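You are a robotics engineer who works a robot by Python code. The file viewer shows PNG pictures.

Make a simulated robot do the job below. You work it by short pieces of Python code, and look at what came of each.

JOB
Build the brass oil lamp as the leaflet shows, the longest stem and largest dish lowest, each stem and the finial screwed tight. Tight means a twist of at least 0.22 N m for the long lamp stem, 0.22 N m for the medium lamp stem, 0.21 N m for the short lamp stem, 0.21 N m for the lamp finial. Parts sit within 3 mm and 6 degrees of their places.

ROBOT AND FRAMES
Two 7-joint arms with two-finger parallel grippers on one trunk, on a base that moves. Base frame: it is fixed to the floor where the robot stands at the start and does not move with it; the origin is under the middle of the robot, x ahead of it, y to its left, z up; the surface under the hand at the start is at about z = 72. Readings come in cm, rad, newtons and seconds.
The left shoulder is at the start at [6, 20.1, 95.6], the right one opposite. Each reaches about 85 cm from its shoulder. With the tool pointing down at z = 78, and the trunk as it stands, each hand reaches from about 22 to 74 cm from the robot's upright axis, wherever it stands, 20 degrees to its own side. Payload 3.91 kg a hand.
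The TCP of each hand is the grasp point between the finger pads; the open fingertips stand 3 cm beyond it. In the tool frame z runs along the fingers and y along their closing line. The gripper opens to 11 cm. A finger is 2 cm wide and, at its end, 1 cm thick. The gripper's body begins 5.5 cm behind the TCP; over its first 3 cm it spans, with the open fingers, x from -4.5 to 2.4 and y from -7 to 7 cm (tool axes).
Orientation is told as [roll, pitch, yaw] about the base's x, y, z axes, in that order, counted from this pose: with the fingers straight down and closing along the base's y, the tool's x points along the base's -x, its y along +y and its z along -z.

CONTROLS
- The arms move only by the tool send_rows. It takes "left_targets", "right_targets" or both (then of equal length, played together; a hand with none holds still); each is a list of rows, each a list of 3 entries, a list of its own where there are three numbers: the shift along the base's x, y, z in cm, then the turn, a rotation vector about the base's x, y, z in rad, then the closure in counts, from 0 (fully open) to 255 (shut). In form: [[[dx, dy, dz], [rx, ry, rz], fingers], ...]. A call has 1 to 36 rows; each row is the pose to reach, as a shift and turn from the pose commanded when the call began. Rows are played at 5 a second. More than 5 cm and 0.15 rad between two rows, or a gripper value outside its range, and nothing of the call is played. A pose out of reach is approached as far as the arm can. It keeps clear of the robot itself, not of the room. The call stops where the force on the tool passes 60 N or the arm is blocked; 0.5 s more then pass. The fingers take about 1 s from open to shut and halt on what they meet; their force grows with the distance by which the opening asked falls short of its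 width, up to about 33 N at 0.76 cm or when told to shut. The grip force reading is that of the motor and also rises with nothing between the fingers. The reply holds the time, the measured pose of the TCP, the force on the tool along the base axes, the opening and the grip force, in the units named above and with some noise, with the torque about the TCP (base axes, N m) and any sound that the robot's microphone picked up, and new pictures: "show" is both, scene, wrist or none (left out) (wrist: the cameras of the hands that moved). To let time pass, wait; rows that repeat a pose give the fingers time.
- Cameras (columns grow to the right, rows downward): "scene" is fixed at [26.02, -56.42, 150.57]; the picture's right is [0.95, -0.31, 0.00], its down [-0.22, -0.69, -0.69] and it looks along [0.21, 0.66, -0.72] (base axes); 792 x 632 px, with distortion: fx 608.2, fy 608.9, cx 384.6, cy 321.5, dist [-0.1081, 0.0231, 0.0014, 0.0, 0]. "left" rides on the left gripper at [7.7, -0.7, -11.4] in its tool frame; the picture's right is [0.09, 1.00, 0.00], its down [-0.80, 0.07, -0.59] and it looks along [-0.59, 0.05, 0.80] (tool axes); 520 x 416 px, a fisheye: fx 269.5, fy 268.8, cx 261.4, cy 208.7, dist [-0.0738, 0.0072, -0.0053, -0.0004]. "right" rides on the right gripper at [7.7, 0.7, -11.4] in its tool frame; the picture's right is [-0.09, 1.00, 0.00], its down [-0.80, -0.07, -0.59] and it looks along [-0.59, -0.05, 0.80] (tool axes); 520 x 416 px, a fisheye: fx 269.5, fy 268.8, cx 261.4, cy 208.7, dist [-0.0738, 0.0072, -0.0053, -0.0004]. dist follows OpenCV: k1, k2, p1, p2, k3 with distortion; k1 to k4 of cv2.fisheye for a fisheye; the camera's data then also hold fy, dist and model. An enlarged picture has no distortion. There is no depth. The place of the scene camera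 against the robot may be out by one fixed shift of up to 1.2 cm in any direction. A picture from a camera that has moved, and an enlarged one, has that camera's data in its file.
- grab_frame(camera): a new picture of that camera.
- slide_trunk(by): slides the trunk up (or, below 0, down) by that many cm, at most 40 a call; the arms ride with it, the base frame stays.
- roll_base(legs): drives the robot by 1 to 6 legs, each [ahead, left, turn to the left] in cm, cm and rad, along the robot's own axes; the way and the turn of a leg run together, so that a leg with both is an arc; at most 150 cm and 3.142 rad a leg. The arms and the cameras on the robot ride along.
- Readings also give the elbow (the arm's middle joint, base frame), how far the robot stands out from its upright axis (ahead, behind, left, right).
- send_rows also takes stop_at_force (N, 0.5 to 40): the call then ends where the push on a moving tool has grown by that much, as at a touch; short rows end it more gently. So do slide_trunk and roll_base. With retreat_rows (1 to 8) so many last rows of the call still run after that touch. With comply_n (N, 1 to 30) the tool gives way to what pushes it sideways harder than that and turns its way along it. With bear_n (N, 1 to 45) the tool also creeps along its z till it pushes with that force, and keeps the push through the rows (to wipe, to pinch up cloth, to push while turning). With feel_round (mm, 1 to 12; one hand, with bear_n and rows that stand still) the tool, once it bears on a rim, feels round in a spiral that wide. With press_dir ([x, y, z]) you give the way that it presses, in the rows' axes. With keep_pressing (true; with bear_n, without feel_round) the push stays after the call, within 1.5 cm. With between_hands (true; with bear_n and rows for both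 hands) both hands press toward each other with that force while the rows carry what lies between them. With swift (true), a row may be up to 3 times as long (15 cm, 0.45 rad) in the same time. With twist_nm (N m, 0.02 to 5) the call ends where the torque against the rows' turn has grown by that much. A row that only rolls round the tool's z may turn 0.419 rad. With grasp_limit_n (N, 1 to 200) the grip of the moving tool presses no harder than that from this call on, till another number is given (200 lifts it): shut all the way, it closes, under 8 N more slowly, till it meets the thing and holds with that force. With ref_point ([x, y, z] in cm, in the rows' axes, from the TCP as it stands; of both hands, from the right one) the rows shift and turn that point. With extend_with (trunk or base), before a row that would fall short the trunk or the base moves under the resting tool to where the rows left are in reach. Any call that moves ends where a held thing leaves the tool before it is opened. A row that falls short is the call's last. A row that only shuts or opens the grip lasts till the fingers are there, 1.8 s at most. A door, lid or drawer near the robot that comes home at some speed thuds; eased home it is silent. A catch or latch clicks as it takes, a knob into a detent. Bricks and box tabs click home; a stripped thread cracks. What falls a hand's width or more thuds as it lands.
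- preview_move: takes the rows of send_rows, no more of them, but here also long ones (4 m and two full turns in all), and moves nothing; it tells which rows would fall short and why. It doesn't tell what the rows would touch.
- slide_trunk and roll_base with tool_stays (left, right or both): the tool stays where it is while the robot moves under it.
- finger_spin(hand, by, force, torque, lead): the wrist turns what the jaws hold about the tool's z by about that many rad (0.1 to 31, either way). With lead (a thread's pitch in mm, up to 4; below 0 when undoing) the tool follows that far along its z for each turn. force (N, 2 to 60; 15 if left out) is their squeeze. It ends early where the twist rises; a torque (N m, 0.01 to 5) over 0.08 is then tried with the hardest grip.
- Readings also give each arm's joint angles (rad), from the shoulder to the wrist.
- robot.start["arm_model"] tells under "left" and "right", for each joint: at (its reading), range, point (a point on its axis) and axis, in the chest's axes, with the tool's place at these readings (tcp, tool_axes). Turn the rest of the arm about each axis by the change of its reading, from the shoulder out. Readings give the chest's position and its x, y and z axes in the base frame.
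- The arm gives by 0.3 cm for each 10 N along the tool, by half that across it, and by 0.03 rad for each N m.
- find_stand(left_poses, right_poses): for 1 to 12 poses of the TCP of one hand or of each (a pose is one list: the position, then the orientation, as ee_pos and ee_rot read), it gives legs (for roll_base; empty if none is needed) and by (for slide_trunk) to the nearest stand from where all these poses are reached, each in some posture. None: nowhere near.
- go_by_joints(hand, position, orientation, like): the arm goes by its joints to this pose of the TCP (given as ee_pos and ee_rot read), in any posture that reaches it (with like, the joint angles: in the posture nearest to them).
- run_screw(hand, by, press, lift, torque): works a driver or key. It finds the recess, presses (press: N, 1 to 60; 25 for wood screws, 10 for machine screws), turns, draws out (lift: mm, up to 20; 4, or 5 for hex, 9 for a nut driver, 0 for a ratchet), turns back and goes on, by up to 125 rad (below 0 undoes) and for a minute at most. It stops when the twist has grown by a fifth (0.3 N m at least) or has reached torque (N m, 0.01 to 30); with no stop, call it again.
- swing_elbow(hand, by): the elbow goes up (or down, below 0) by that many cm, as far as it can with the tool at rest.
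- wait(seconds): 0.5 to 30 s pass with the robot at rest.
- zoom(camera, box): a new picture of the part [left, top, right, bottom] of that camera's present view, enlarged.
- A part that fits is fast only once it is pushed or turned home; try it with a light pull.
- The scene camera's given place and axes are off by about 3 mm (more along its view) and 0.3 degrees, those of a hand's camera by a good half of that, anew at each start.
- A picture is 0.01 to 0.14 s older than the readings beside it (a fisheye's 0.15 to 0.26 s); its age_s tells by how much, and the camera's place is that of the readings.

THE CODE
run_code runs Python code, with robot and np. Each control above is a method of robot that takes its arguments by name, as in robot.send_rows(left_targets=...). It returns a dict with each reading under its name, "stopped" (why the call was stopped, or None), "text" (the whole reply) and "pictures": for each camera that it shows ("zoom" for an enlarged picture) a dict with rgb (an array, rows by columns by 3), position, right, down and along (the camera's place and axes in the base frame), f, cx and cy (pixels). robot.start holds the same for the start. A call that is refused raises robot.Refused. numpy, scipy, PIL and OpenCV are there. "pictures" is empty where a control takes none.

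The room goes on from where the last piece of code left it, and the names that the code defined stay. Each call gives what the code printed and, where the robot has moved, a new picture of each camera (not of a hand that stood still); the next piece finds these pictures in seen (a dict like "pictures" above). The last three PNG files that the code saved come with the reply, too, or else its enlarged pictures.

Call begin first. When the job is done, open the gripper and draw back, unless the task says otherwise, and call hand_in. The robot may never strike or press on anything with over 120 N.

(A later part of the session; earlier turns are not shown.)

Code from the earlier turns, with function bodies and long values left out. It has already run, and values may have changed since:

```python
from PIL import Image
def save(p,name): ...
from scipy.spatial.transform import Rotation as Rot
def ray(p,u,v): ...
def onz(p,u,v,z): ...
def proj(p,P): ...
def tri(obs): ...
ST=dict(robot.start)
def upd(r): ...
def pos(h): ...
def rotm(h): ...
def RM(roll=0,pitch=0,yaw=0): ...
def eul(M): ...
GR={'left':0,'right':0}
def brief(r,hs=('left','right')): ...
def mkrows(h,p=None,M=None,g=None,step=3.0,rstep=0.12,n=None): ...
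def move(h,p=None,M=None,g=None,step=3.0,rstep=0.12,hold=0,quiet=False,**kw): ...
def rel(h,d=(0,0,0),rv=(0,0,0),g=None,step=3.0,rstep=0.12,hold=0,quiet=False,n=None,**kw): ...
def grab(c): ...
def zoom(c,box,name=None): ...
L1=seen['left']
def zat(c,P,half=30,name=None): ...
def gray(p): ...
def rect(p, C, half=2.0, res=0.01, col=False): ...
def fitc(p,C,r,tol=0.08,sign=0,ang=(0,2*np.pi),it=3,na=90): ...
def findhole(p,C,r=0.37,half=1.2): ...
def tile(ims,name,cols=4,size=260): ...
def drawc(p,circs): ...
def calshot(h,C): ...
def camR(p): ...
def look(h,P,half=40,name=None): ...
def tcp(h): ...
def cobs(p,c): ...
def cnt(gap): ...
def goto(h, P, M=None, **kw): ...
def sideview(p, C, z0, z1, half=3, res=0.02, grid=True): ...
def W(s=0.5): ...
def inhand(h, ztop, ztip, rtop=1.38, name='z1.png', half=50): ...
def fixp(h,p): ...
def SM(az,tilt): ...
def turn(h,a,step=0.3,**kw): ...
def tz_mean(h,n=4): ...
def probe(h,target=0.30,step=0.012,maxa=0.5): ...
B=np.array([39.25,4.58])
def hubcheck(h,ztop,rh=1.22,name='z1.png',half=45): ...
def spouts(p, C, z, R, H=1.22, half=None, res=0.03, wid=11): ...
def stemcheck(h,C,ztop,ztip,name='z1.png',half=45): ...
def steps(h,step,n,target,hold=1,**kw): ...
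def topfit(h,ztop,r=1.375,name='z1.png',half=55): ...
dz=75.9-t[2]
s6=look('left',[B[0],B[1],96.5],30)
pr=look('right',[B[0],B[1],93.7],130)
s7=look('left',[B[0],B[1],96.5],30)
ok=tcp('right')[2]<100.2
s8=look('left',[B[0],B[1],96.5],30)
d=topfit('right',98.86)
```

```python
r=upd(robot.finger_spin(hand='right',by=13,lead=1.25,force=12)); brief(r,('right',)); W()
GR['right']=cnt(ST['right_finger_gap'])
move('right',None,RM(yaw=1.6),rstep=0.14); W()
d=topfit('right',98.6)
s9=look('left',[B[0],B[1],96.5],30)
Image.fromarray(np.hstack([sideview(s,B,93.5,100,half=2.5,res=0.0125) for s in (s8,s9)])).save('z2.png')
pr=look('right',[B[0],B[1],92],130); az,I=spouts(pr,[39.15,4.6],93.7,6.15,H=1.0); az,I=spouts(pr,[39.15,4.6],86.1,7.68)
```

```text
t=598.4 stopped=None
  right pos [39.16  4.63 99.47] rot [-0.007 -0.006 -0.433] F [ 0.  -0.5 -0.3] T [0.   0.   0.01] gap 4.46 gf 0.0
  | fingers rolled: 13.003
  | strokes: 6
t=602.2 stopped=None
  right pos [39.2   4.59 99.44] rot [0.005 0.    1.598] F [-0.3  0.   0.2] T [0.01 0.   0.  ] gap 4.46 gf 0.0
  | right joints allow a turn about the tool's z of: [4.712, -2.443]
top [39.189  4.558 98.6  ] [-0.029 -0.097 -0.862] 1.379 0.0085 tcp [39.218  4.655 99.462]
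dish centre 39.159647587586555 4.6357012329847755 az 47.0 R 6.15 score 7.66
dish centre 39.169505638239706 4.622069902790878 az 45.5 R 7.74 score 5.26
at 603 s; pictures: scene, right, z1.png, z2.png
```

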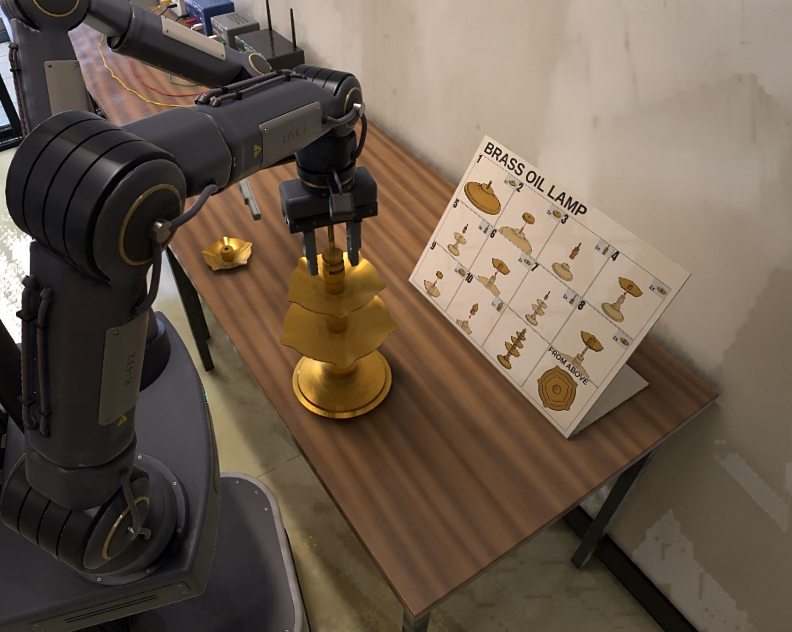

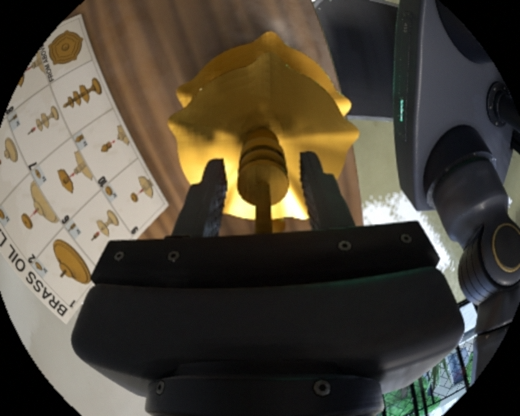

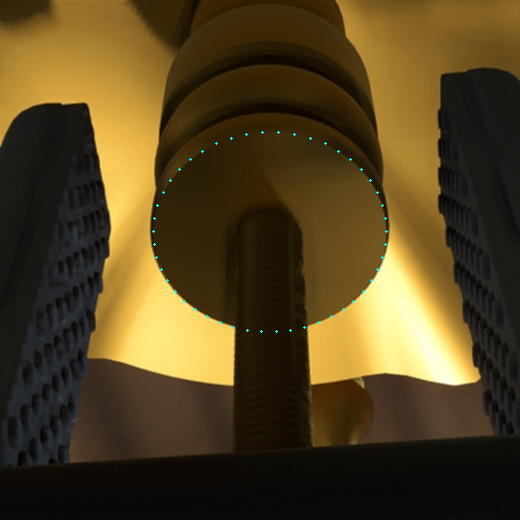

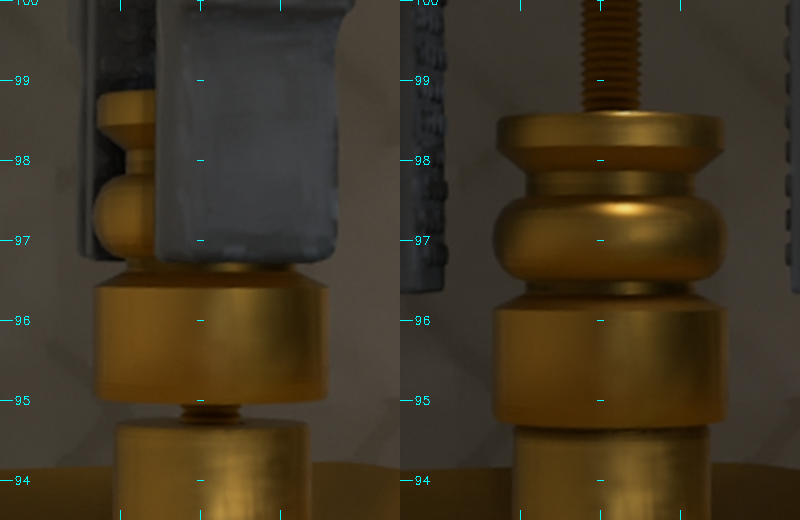

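```python
rel('right',[-0.02,-0.08,0],quiet=True)
rel('right',g=255,hold=3,grasp_limit_n=200)
for i in range(3):
    r=turn('right',1.0,step=0.04,bear_n=3,twist_nm=0.12)
    if r['stopped'] or np.linalg.norm(r['right_force'][:2])>5: break
```

```text
t=604.6 stopped=None
  right pos [39.21  4.51 99.33] rot [ 0.003 -0.001  1.597] F [ 0.2 -2.1  0.3] T [-0.03 -0.04  0.03] gap 2.85 gf 33.1
  | right joints allow a turn about the tool's z of: [4.712, -2.443]
t=610.0 stopped=None
  right pos [39.18  4.52 99.31] rot [0.004 0.002 0.599] F [-2.2 -1.   2.3] T [ 0.   -0.05  0.01] gap 2.85 gf 33.3
  | right joints allow a turn about the tool's z of: [3.84, -3.491]
t=615.4 stopped=None
  right pos [39.18  4.56 99.28] rot [ 0.     0.002 -0.403] F [-1.1  1.9  2.3] T [-0.01 -0.02  0.03] gap 2.85 gf 33.0
  | right joints allow a turn about the tool's z of: [2.793, -4.887]
t=620.8 stopped=None
  right pos [39.24  4.63 99.46] rot [-0.002  0.002 -1.4  ] F [-1.2  2.8  3.5] T [-0.02  0.01  0.08] gap 2.85 gf 33.0
  | right joints allow a turn about the tool's z of: [1.745, -5.76]
at 621 s; pictures: scene, right
```

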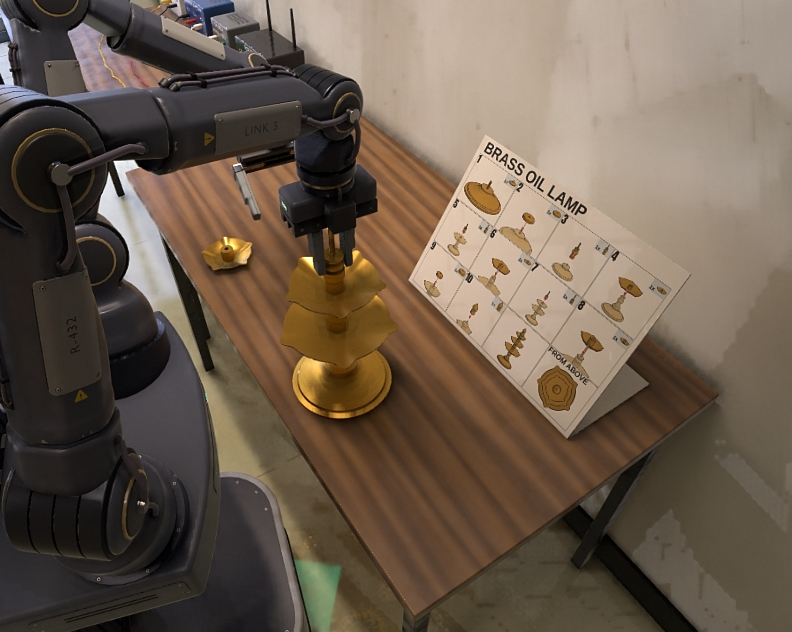

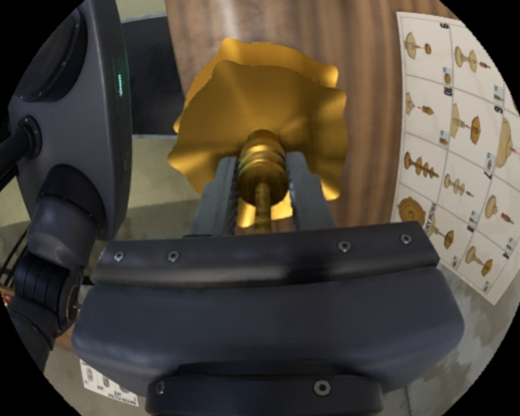

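```python
def tighten(h,target=0.34,step=0.03,n=40):
    T=[]
    for i in range(n):
        r=rel(h,rv=[0,0,-step],n=1,hold=1,quiet=True)
        snd=[l for l in r['text'].split('\n') if 'ound' in l or 'crack' in l or 'heard' in l]
        T.append(r[h+'_torque'][2])
        print('yaw %.2f Tz %.2f'%(r[h+'_ee_rot'][2],T[-1]),'F',r[h+'_force'],r['stopped'] or '',snd or '')
        if snd or (len(T)>=3 and np.mean(T[-3:])>=target) or T[-1]>0.46 or np.linalg.norm(r[h+'_force'][:2])>7: break
tighten('right')
pr=look('right',[B[0],B[1],92],130); az,I1=spouts(pr,[39.15,4.6],93.7,6.15,H=1.0); az,I2=spouts(pr,[39.15,4.6],86.1,7.68)
tile([I1,I2],'z1.png',cols=2,size=500)
```

```text
yaw -1.42 Tz 0.10 F [1.2, 1.7, 4.9]  
yaw -1.46 Tz 0.14 F [1.0, 2.2, 5.2]  
yaw -1.49 Tz 0.11 F [0.3, 2.2, 4.8]  
yaw -1.52 Tz 0.16 F [-1.8, 2.3, 4.4]  
yaw -1.55 Tz 0.19 F [1.2, 2.4, 4.2]  
yaw -1.57 Tz 0.21 F [1.4, 1.9, 5.2]  
yaw -1.60 Tz 0.14 F [0.5, 3.1, 4.0]  
yaw -1.64 Tz 0.19 F [0.6, 2.2, 4.2]  
yaw -1.67 Tz 0.20 F [1.6, 2.2, 4.7]  
yaw -1.70 Tz 0.21 F [1.0, 2.4, 3.8]  
yaw -1.73 Tz 0.24 F [1.4, 3.2, 4.9]  
yaw -1.76 Tz 0.22 F [0.7, 2.4, 4.6]  
yaw -1.78 Tz 0.22 F [1.4, 1.7, 3.7]  
yaw -1.81 Tz 0.24 F [1.0, 2.0, 4.8]  
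yaw -1.84 Tz 0.28 F [1.4, 1.9, 4.7]  
yaw -1.87 Tz 0.27 F [1.3, 2.2, 4.5]  
yaw -1.90 Tz 0.28 F [0.9, 2.6, 2.0]  
yaw -1.93 Tz 0.29 F [1.3, 2.3, 1.5]  
yaw -1.96 Tz 0.26 F [1.4, 2.7, 1.8]  
yaw -1.99 Tz 0.28 F [1.8, 1.9, 1.2]  
yaw -2.02 Tz 0.34 F [2.0, 2.4, 1.3]  
yaw -2.05 Tz 0.37 F [2.3, 1.6, 1.8]  
yaw -2.08 Tz 0.34 F [1.9, 2.2, 2.2]  
dish centre 39.15231837296623 4.680203861332944 az 42.8 R 6.16 score 7.40
dish centre 39.10645045069124 4.624240165063973 az 44.3 R 7.77 score 4.49
at 633 s; pictures: scene, right, z1.png
```

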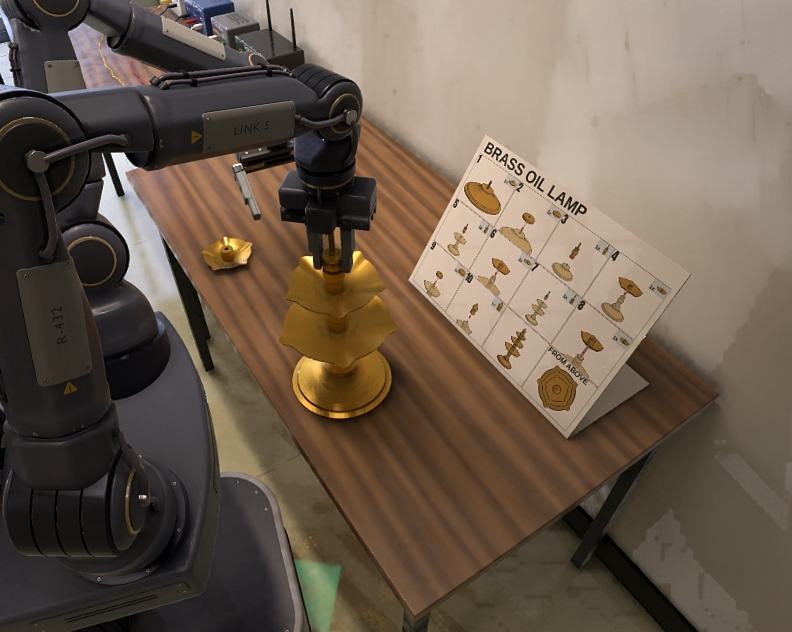

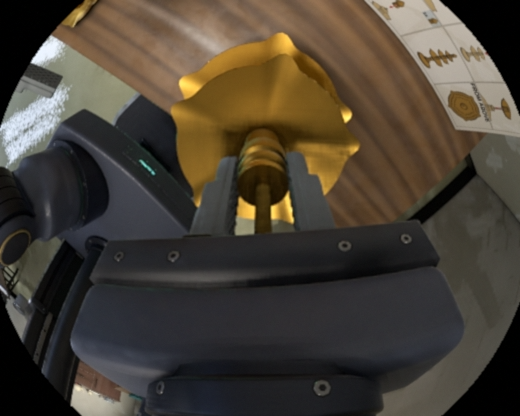

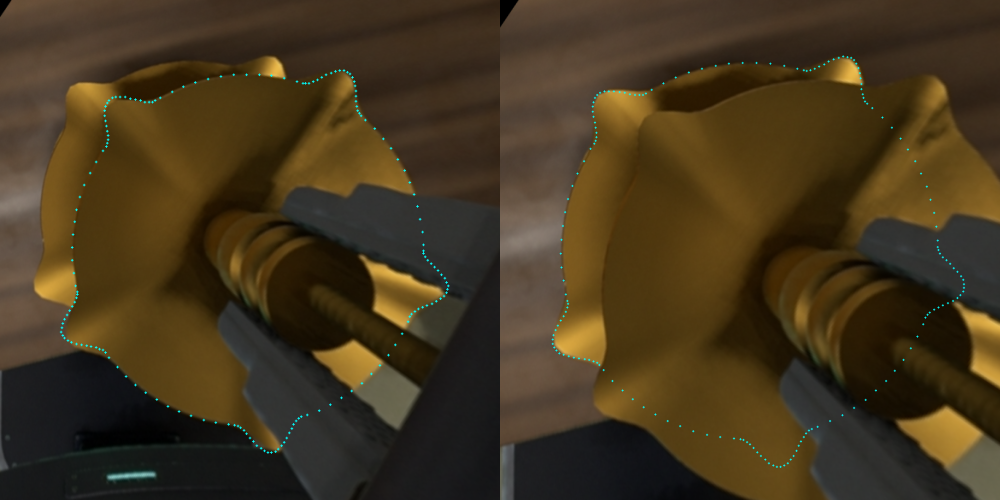

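```python
rel('right',rv=[0,0,0.008],n=1,quiet=True)
rel('right',g=cnt(5.0),hold=3,quiet=True); W()
rel('right',[0,0,10],step=2,quiet=True)
move('right',None,RM(yaw=0),rstep=0.14,g=0,quiet=True); W()
pr=look('right',[B[0],B[1],92],100); az,I1=spouts(pr,[39.15,4.6],93.7,6.15,H=1.0); az,I2=spouts(pr,[39.15,4.6],86.1,7.68)
tile([I1,I2],'z3.png',cols=2,size=500)
a,b=stemcheck('right',[39.12,4.6],98.55,103.6)
s9=look('left',[B[0],B[1],99],50)
Image.fromarray(sideview(s9,B,92,105,half=3,res=0.02)).save('z2.png')
```

```text
dish centre 39.06149886021505 4.586128420063552 az 44.9 R 6.17 score 6.08
dish centre 39.07160453727258 4.5810833043058246 az 44.2 R 7.74 score 4.51
top [39.121  4.566 98.55 ] [ -0.034   0.066 -10.726] 1.401 0.0051 tip [ 39.131   4.554 103.6  ] [-0.023  0.053 -5.676] 0.293 0.003 tcp [ 39.155   4.501 109.276]
at 641 s; pictures: scene, right, z3.png, z1.png, z2.png
```

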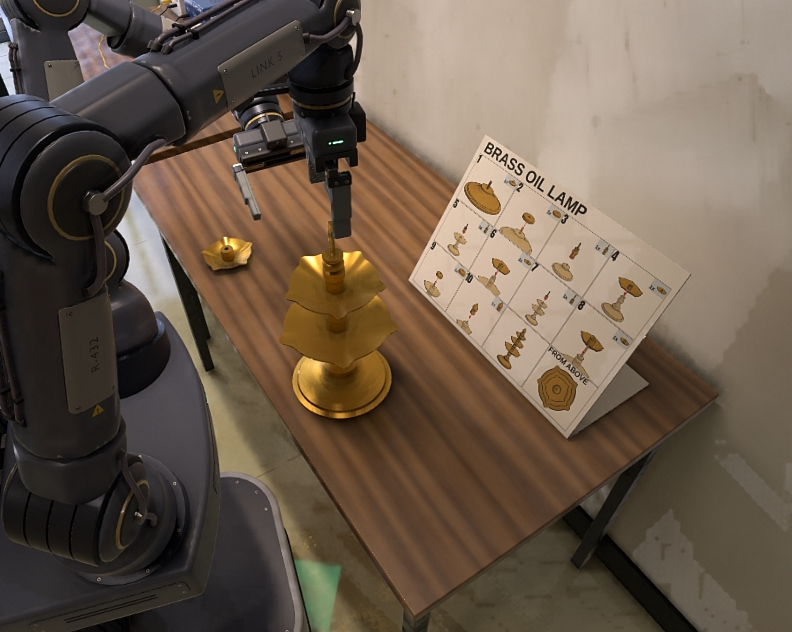

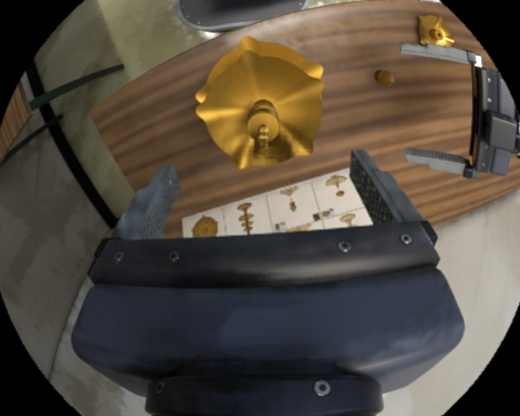

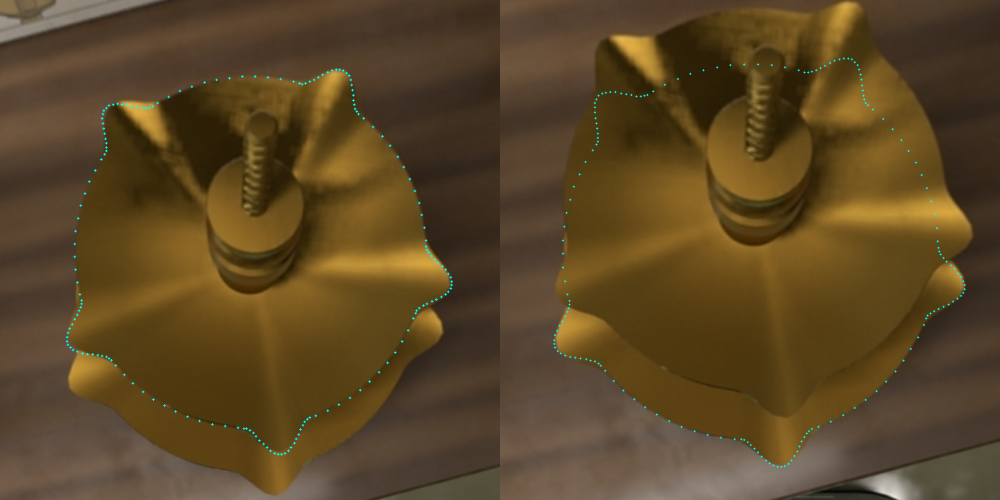

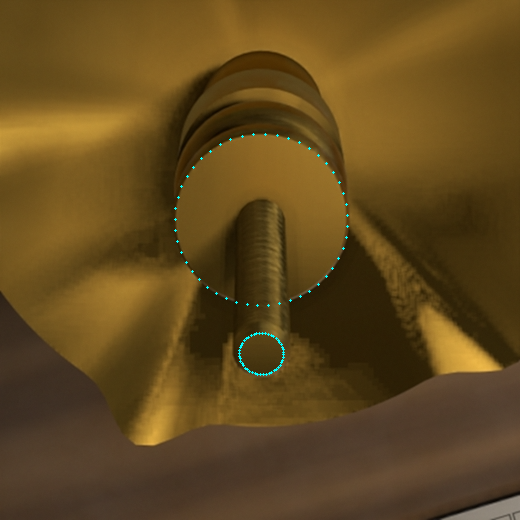

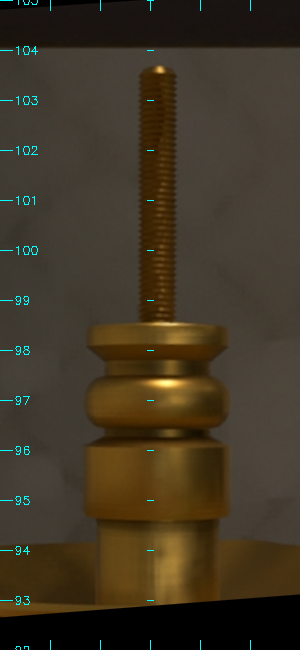

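```python
move('right',[37,-14,109],quiet=True)
rows=mkrows('right',[37,-12.5,102],SM(1.45,1.05)); print(robot.preview_move(right_targets=rows)['text'])
move('right',[37,-12.5,102],SM(1.45,1.05)); print(ST['right_joint angles'],ST['right_elbow'])
rel('left',[-1,8,0],quiet=True)
move('left',[28,41,94],RM(yaw=0)); print(ST['left_joint angles'],ST['left_elbow'])
SD=np.array([26.2,40.9])
goto('left',[SD[0],SD[1],84],RM(),quiet=True); W()
pd=look('left',[SD[0],SD[1],73.5],75)
hh=findhole(pd,[SD[0],SD[1],74.55],0.43); print(hh,pd['tcp'])
az,I=spouts(pd,hh[0],73.5,4.4,H=0.7,res=0.02); Image.fromarray(I).save('z1.png')
```

```text
every row is in reach
t=647.0 stopped=None
  right pos [ 36.93 -12.4  102.03] rot [ 0.005 -1.052  1.448] F [ 0.5  0.2 -0.6] T [0.02 0.02 0.03] gap 10.98 gf 0.0
  | right joints allow a turn about the tool's z of: [5.411, -0.873]
[-1.061, 0.124, -1.265, 2.019, 0.873, 1.276, -2.032] [8.02, -28.56, 128.26]
t=651.8 stopped=None
  left pos [27.92 40.95 94.01] rot [-0.004 -0.002  0.004] F [ 0.7 -0.3 -0.1] T [-0.01  0.    0.  ] gap 10.96 gf 0.1
  | left joints allow a turn about the tool's z of: [2.618, -3.491]
[0.48, -0.136, -0.058, 1.979, -0.335, 1.134, -0.419] [1.89, 29.82, 127.79]
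(array([25.982, 40.935, 74.55 ]), np.float64(0.42702751167460573), 0.004551092196548756, 0.871951699256897) [26.336 40.863 83.854]
dish centre 25.965388327564106 40.92144781582337 az 15.8 R 4.60 score 5.31
at 654 s; pictures: scene, right, left, z1.png
```

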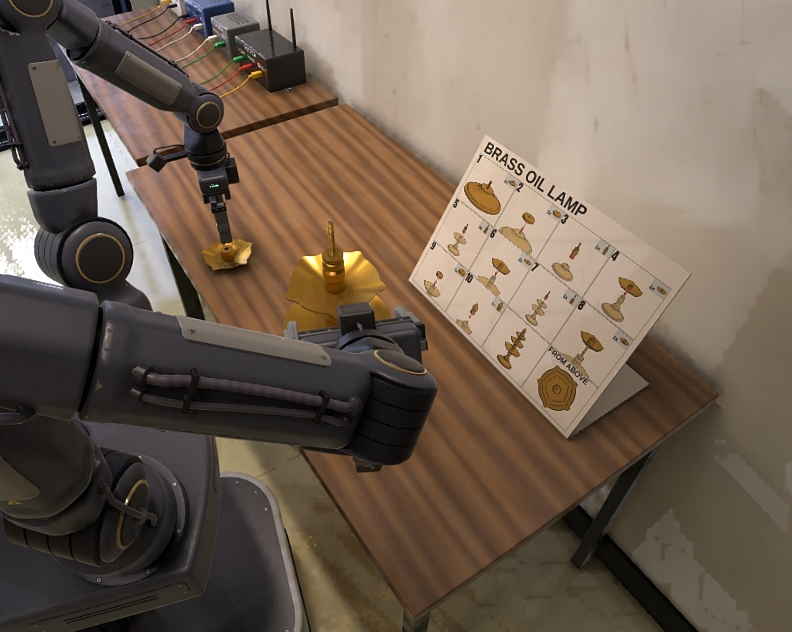

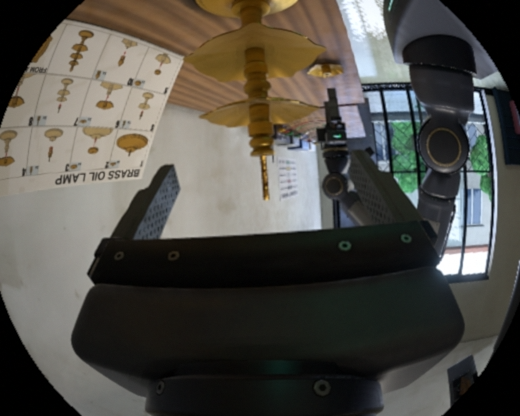

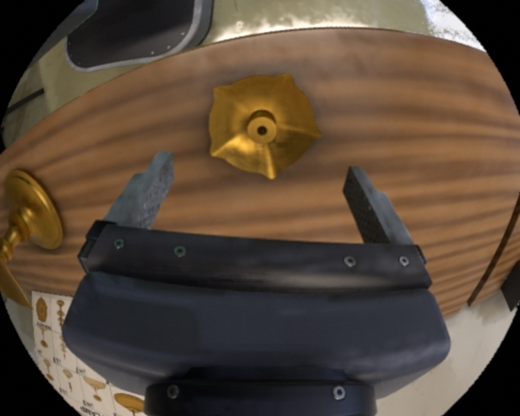

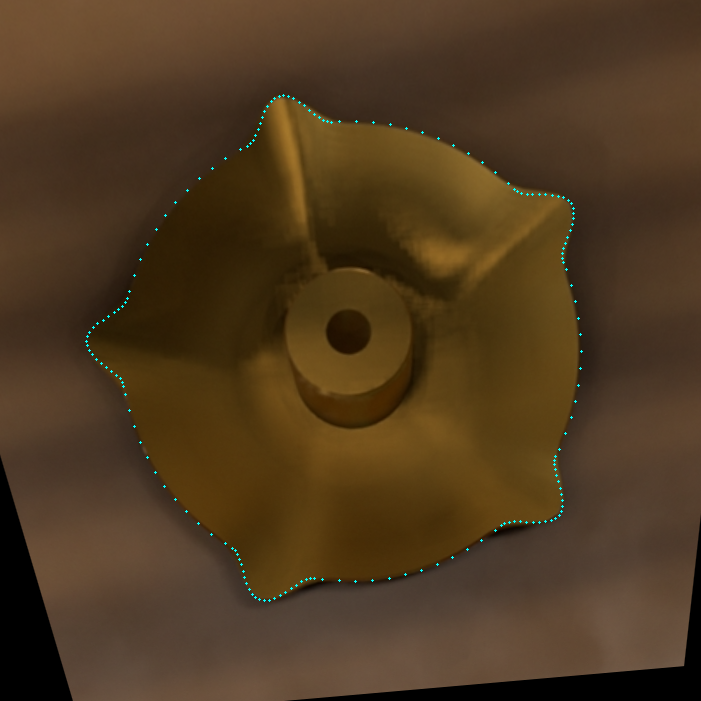

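```python
rel('left',[hh[0][0]-pd['tcp'][0],hh[0][1]-pd['tcp'][1],-5],g=cnt(3.7),step=1.2,hold=2,quiet=True)
t=tcp('left'); rel('left',[0,0,76.0-t[2]],step=0.3,stop_at_force=3); W()
d=hubcheck('left',74.53,1.19)
```

```text
t=657.5 stopped=None
  left pos [25.91 41.08 75.97] rot [ 0.002  0.004 -0.003] F [-0.1 -0.5  0.9] T [ 0.   -0.01  0.01] gap 3.73 gf 0.1
  | left joints allow a turn about the tool's z of: [2.967, -4.887]
hub-tcp [ 0.079 -0.089 -1.5  ] 1.192 0.0049 hole-tcp [ 0.066 -0.093 -1.5  ] 0.432 0.0014 tcp [25.877 41.065 76.03 ]
at 658 s; pictures: scene, left, z1.png
```

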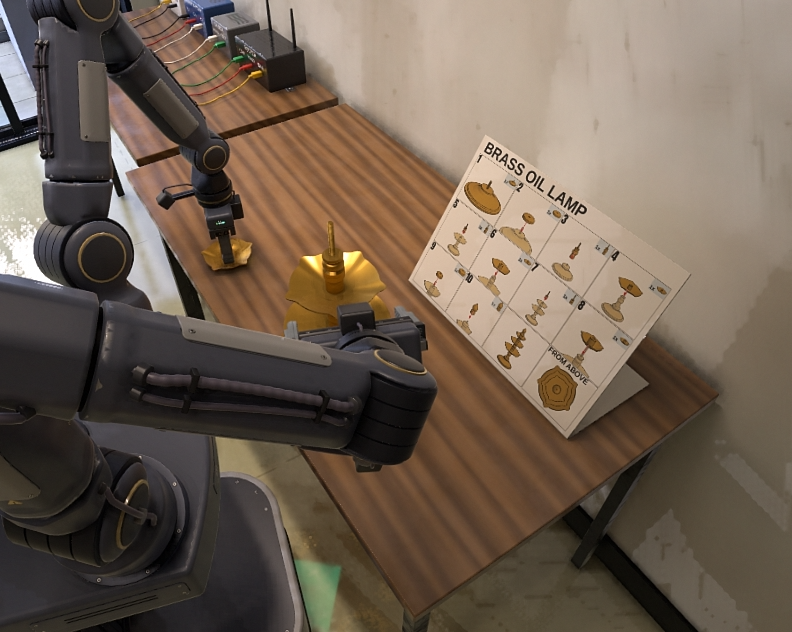

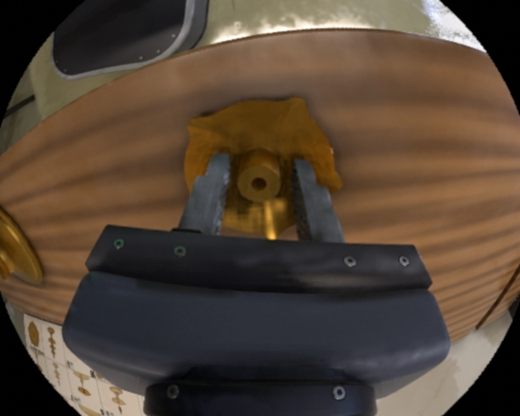

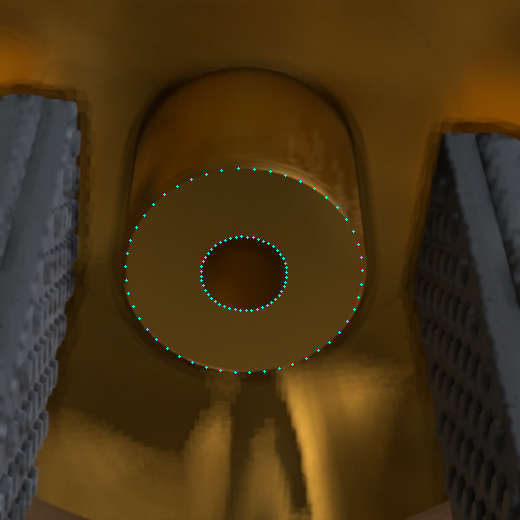

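```python
rel('left',[0.07,-0.09,0],quiet=True)
rel('left',g=255,hold=3); W()
dz=74.53-tcp('left')[2]; print(dz)
d=hubcheck('left',tcp('left')[2]+dz,1.185)
rel('left',[0,0,1.2],n=8,hold=2); W()
d=hubcheck('left',tcp('left')[2]+dz,1.185)
if abs(d[0])<0.15:
    rel('left',[3,0,12],step=0.9,quiet=True); W()
t=tcp('left'); pd=look('left',t+[0,0,-2.4],110)
az,I=spouts(pd,t,t[2]+dz-1.03,4.6,H=0.7,res=0.02); Image.fromarray(I).save('z2.png')
print(robot.preview_move(left_targets=mkrows('left',[39.2,4.6,110],RM(yaw=0.52)))['text'])
```

```text
t=660.0 stopped=None
  left pos [26.   40.87 75.98] rot [ 0.007  0.004 -0.002] F [-1.1  2.1  3.3] T [-0.06  0.02 -0.01] gap 2.42 gf 32.5
  | left joints allow a turn about the tool's z of: [2.967, -4.887]
-1.4433281783030054
hub-tcp [-0.033 -0.002 -1.443] 1.186 0.0047 hole-tcp [-0.046 -0.001 -1.443] 0.429 0.0016 tcp [25.959 40.914 75.973]
t=662.7 stopped=None
  left pos [25.97 40.92 77.22] rot [ 0.007  0.004 -0.002] F [-0.2 -0.5 -2.4] T [ 0.01  0.01 -0.02] gap 2.42 gf 33.0
  | left joints allow a turn about the tool's z of: [2.793, -4.887]
hub-tcp [-0.089 -0.006 -1.443] 1.227 0.0027 hole-tcp [-0.047 -0.003 -1.443] 0.43 0.0021 tcp [25.995 40.942 77.228]
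dish centre 29.00386377567039 40.8301126922266 az 15.6 R 4.56 score 5.75
every row is in reach
at 667 s; pictures: scene, left, z1.png, z2.png
```

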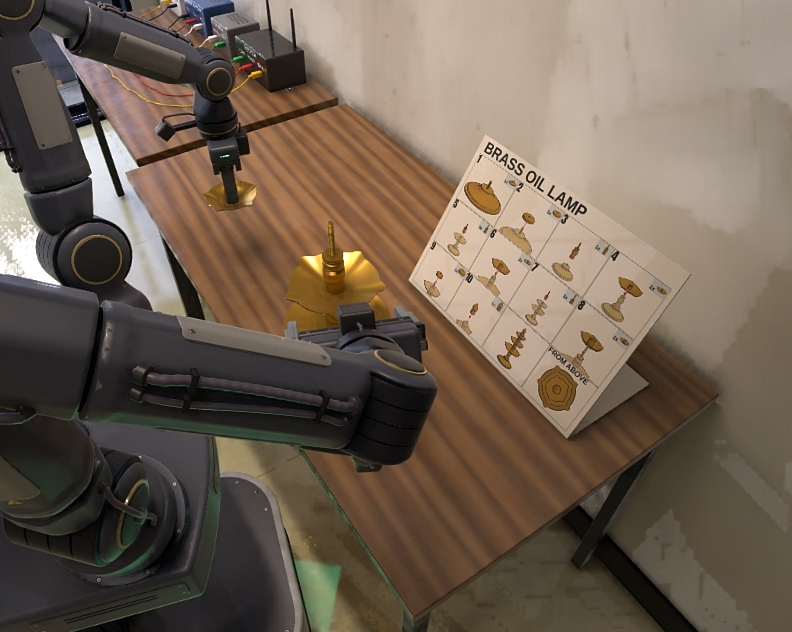

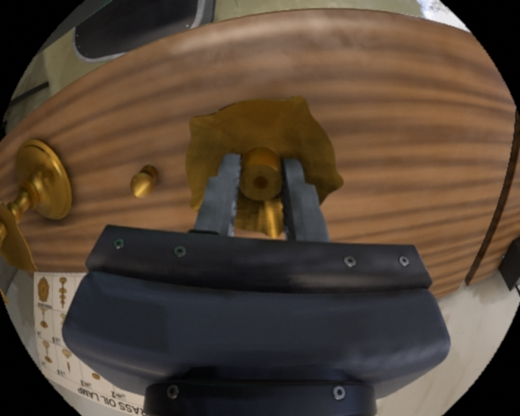

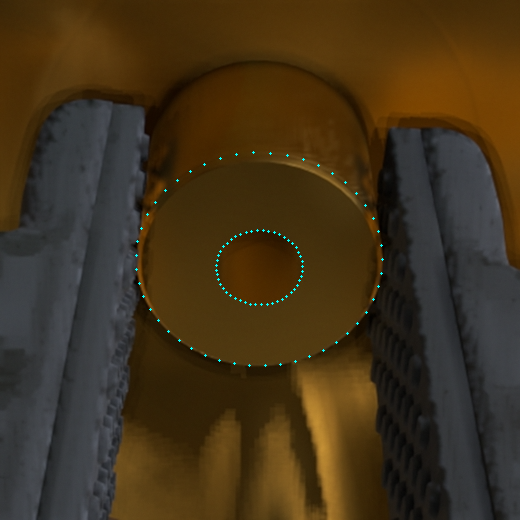

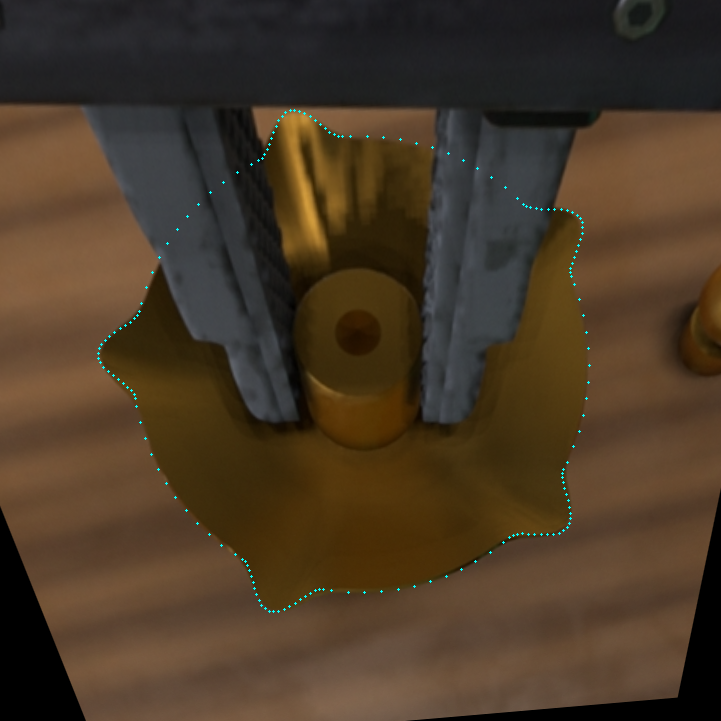

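```python
move('left',[34,35,110],RM(yaw=0.516),step=1.0,quiet=True)
goto('left',[39.27,4.57,110],RM(yaw=0.516),step=1.2)
goto('left',[39.27,4.57,108.05],step=0.4); W()
s5=look('right',[B[0],B[1],103.6],22)
Image.fromarray(sideview(s5,B,102.2,105.2,half=2,res=0.005)).save('z2.png'); print(tcp('left'),s5['position'])
t=tcp('left'); pd=look('left',t+[0,0,-6],110)
az,I1=spouts(pd,t,t[2]+dz-1.03,4.6,H=0.7,res=0.02)
az,I2=spouts(pd,B,93.7,6.15,H=1.0)
tile([I1,I2],'z3.png',cols=2,size=500)
```

```text
t=677.5 stopped=None
  left pos [ 39.23   4.51 109.95] rot [-0.003 -0.003  0.513] F [-0.4 -0.5 -2.6] T [-0.02 -0.01  0.04] gap 2.42 gf 33.0
  | left joints allow a turn about the tool's z of: [4.712, -1.745]
t=678.8 stopped=None
  left pos [ 39.31   4.49 107.95] rot [-0.003 -0.001  0.513] F [ 0.5  0.5 -2.4] T [ 0.    0.   -0.01] gap 2.42 gf 32.9
  | left joints allow a turn about the tool's z of: [4.712, -1.745]
[ 39.283   4.572 108.076] [ 34.669 -25.91  101.129]
dish centre 39.27520384985902 4.494235613668887 az 44.9 R 4.54 score 6.99
dish centre 39.15091648453882 4.491668088125709 az 43.3 R 6.16 score 2.17
at 679 s; pictures: scene, left, z2.png, z3.png
```

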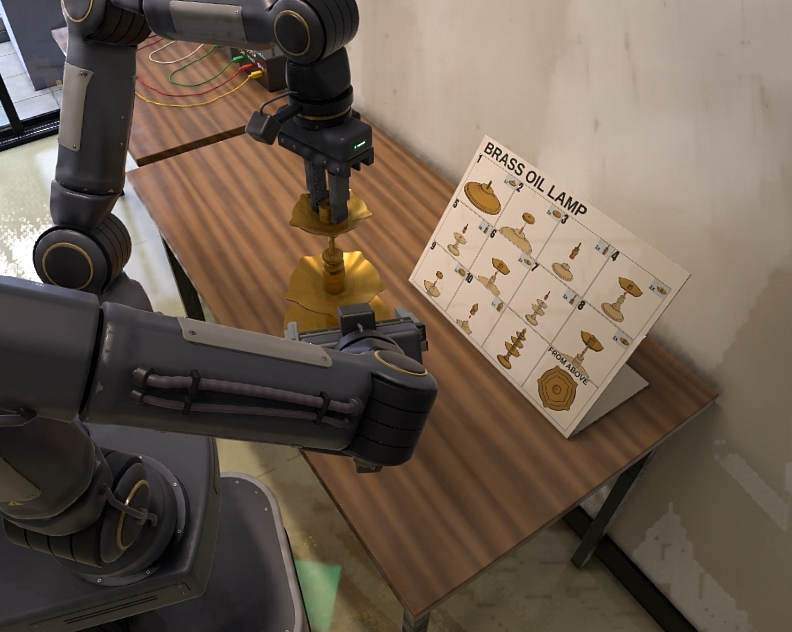

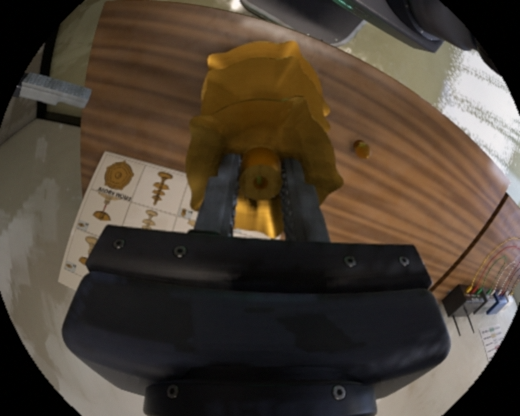

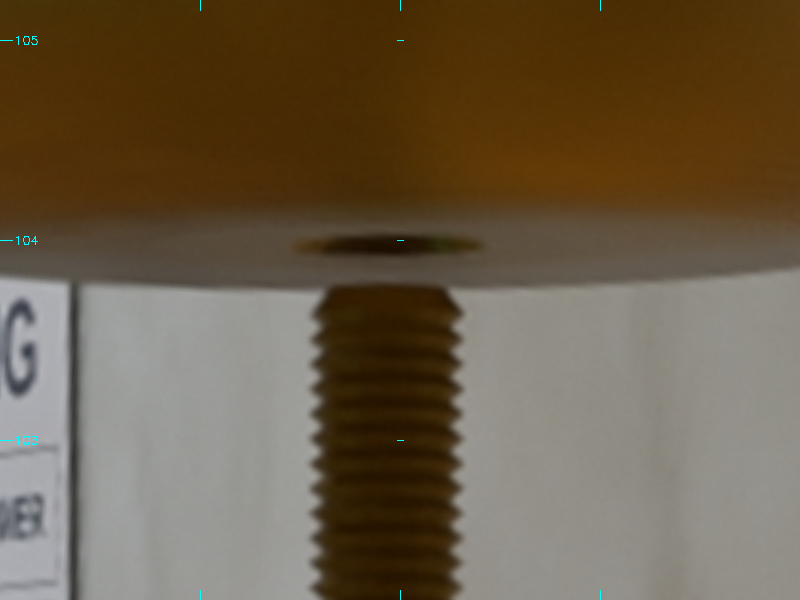

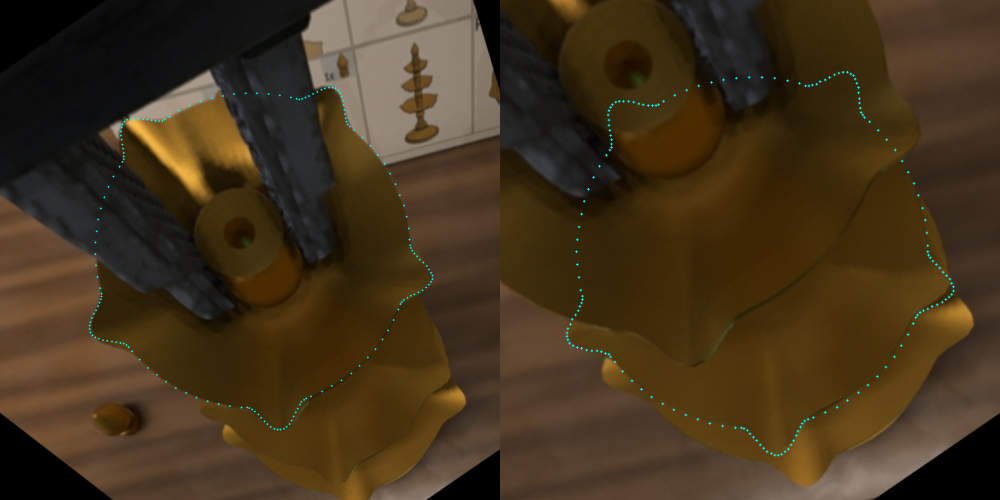

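```python
r=rel('left',[0,0,-5.8],n=34,stop_at_force=5); W(); print(tcp('left'))
s5=look('right',[B[0],B[1],100],45)
Image.fromarray(sideview(s5,B,96,104,half=5,res=0.0125)).save('z2.png')
```

```text
t=686.8 stopped=stopped in row 34 (left hand): the force on the tool changed by as much as was asked; the commanded pose now lies on the row's line, as far along as the tool got
  left pos [ 39.19   4.46 102.56] rot [-0.003 -0.001  0.513] F [-0.9 -0.2 -0.2] T [0.01 0.01 0.02] gap 2.42 gf 33.2
  | left joints allow a turn about the tool's z of: [4.887, -1.745]
  | stopped in row 34 (left hand): the force on the tool changed by as much as was asked; the commanded pose now lies on the row's line, as far along as the tool got
[ 39.201   4.469 102.621]
at 687 s; pictures: scene, left, z2.png
```

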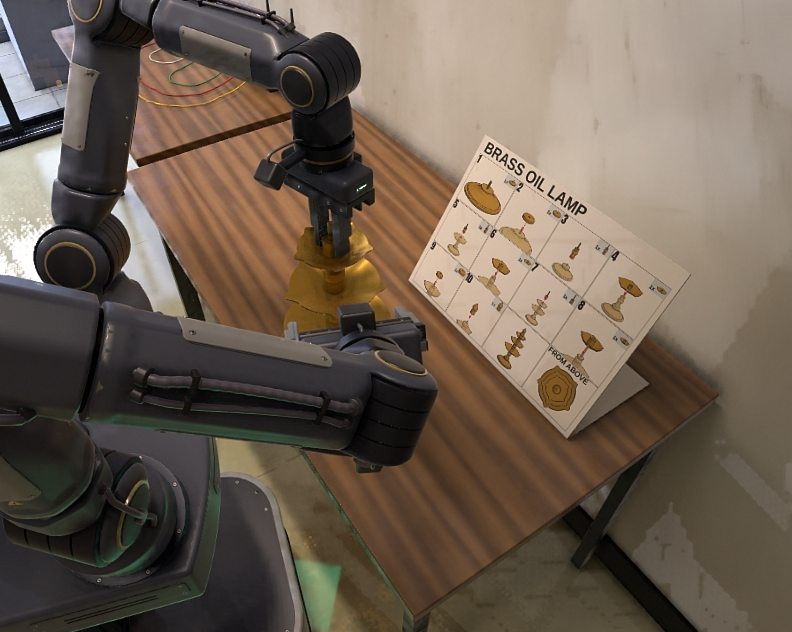

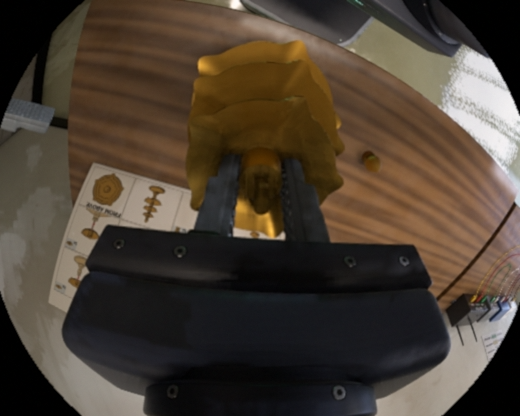

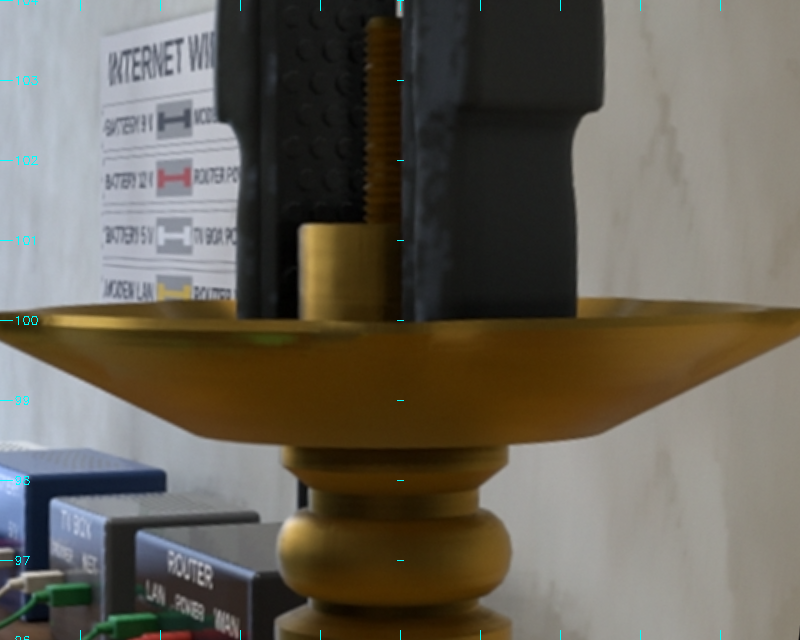

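```python
rel('left',g=cnt(3.6),hold=3,quiet=True)
rel('left',[0,0,6.5],step=1.5,quiet=True)
move('left',None,RM(yaw=0),g=0,hold=2,quiet=True); W()
pt=look('left',[B[0],B[1],95],110)
az,I1=spouts(pt,B,100.1,4.58,H=0.7,res=0.02); az,I2=spouts(pt,B,93.7,6.15,H=1.0); az,I3=spouts(pt,B,86.1,7.7)
tile([I1,I2,I3],'z1.png',cols=3,size=400)
move('left',[45,25,109],quiet=True)
SC=np.array([72.3,33.4])
for yaw in (0,0.27,-0.6,-1.3,1.84):
    print(yaw,robot.preview_move(left_targets=[[(np.array([60,40,100])-pos('left')).tolist(),[0,0,yaw],0],[(np.array([SC[0],SC[1],88])-pos('left')).tolist(),[0,0,yaw],0],[(np.array([SC[0],SC[1],75.1])-pos('left')).tolist(),[0,0,yaw],0]])['text'])
print(robot.find_stand(left_poses=[[SC[0],SC[1],75.1,0,0,0.27]])['text'])
```

```text
dish centre 39.261672738205114 4.536748987162264 az 46.2 R 4.60 score 4.63
dish centre 39.19120341775909 4.608340198095504 az 44.2 R 6.19 score 3.07
dish centre 39.090489685475696 4.574993877910369 az 44.3 R 7.72 score 3.21
0 left hand would fall short: row 2, 3 (row 2: joint 4 at its end (1 is at the shoulder); short by 8.7 cm and 0.0 rad; no clear posture reaches the last pose from here; it does with the base 10.0 cm ahead and 0.0 to the left; it does with the tool turned by [0.367, -0.367, 0.0] rad about the base axes; with extend_with the robot looks for a place from which the rows are in reach)
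0.27 left hand would fall short: row 2, 3 (row 2: joint 4 at its end (1 is at the shoulder); short by 8.7 cm and 0.0 rad; no clear posture reaches the last pose from here; it does with the base 10.0 cm ahead and 0.0 to the left; it does with the tool turned by [0.14, -0.506, 0.0] rad about the base axes; with extend_with the robot looks for a place from which the rows are in reach)
-0.6 left hand would fall short: row 2, 3 (row 2: joint 4 at its end (1 is at the shoulder); short by 8.7 cm and 0.0 rad; no clear posture reaches the last pose from here; it does with the base 10.0 cm ahead and 0.0 to the left; it does with the tool turned by [0.105, -0.506, 0.0] rad about the base axes; with extend_with the robot looks for a place from which the rows are in reach)
-1.3 left hand would fall short: row 2, 3 (row 2: joint 4 at its end (1 is at the shoulder); short by 8.7 cm and 0.0 rad; no clear posture reaches the last pose from here; it does with the base 10.0 cm ahead and 0.0 to the left; it does with the tool turned by [0.14, -0.506, 0.0] rad about the base axes; with extend_with the robot looks for a place from which the rows are in reach)
1.84 left hand would fall short: row 2, 3 (row 2: joint 4 at its end (1 is at the shoulder); short by 9.2 cm and 0.0 rad; no clear posture reaches the last pose from here; it does with the base 10.0 cm ahead and 0.0 to the left; it does with the tool turned by [0.14, -0.506, 0.0] rad about the base axes; with extend_with the robot looks for a place from which the rows are in reach)
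legs: [[22.5, 0.0, 0.0]]
by: -20.0
at 694 s; pictures: scene, left, z1.png
```

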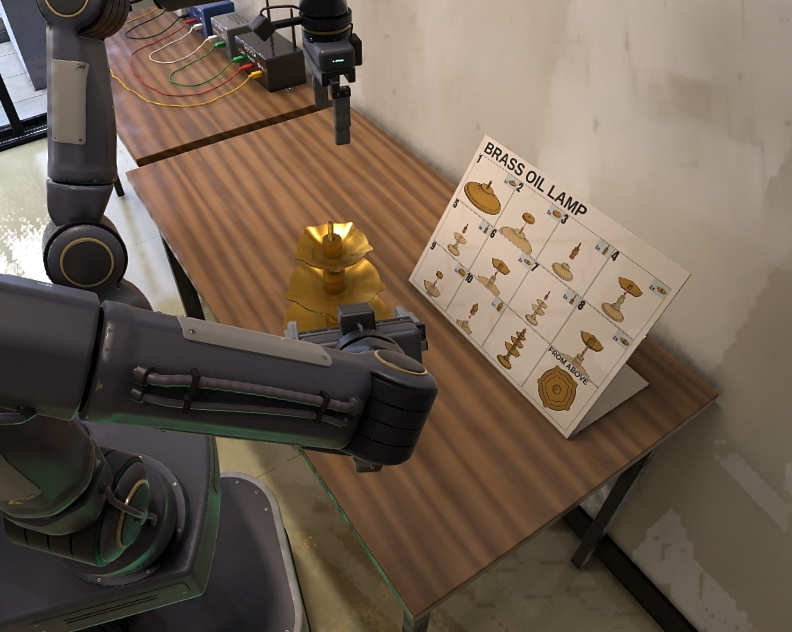

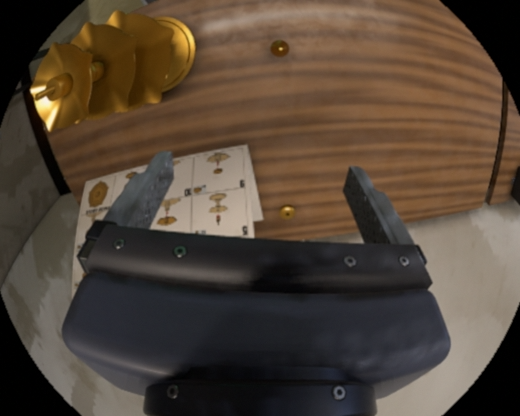

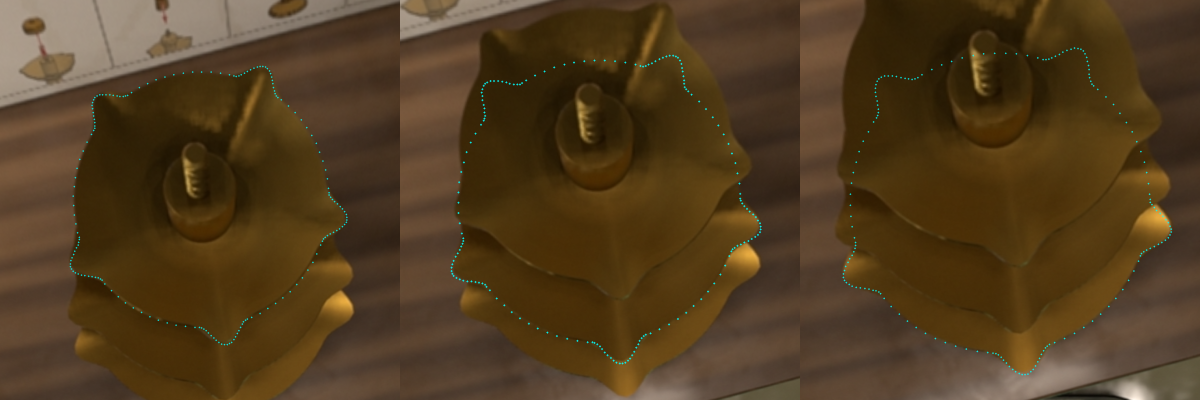

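```python
L2=seen['left']; print(tri([(L1,185,207),(L2,288,212)]), onz(L2,288,212,73.2), onz(L2,263,220,72),onz(L2,247,145,72))
def prev(h,poses):
    rows=[[(np.array(p)-pos(h)).tolist(),Rot.from_matrix(M@rotm(h).T).as_rotvec().tolist(),0] for p,M in poses]
    return robot.preview_move(**{h+'_targets':rows})['text']
for az in (-0.3,-0.5):
  for tilt in (0.3,0.4,0.5,0.6):
    M=SM(az,tilt); P=np.array([SC[0],SC[1],72.6])-3*M[:,2]
    print(az,tilt,prev('left',[([55,42,95],M),(P-8*M[:,2],M),(P,M),(P+[0,0,3],M)])[:150])
```

```text
(array([72.189, 33.491, 73.407]), [0.12, 0.12]) [72.498 33.547 73.2  ] [76.225 28.346 72.   ] [57.857 23.476 72.   ]
-0.3 0.3 every row is in reach
-0.3 0.4 every row is in reach
-0.3 0.5 every row is in reach
-0.3 0.6 every row is in reach
-0.5 0.3 every row is in reach
-0.5 0.4 every row is in reach
-0.5 0.5 every row is in reach
-0.5 0.6 every row is in reach
at 694 s; pictures: scene
```

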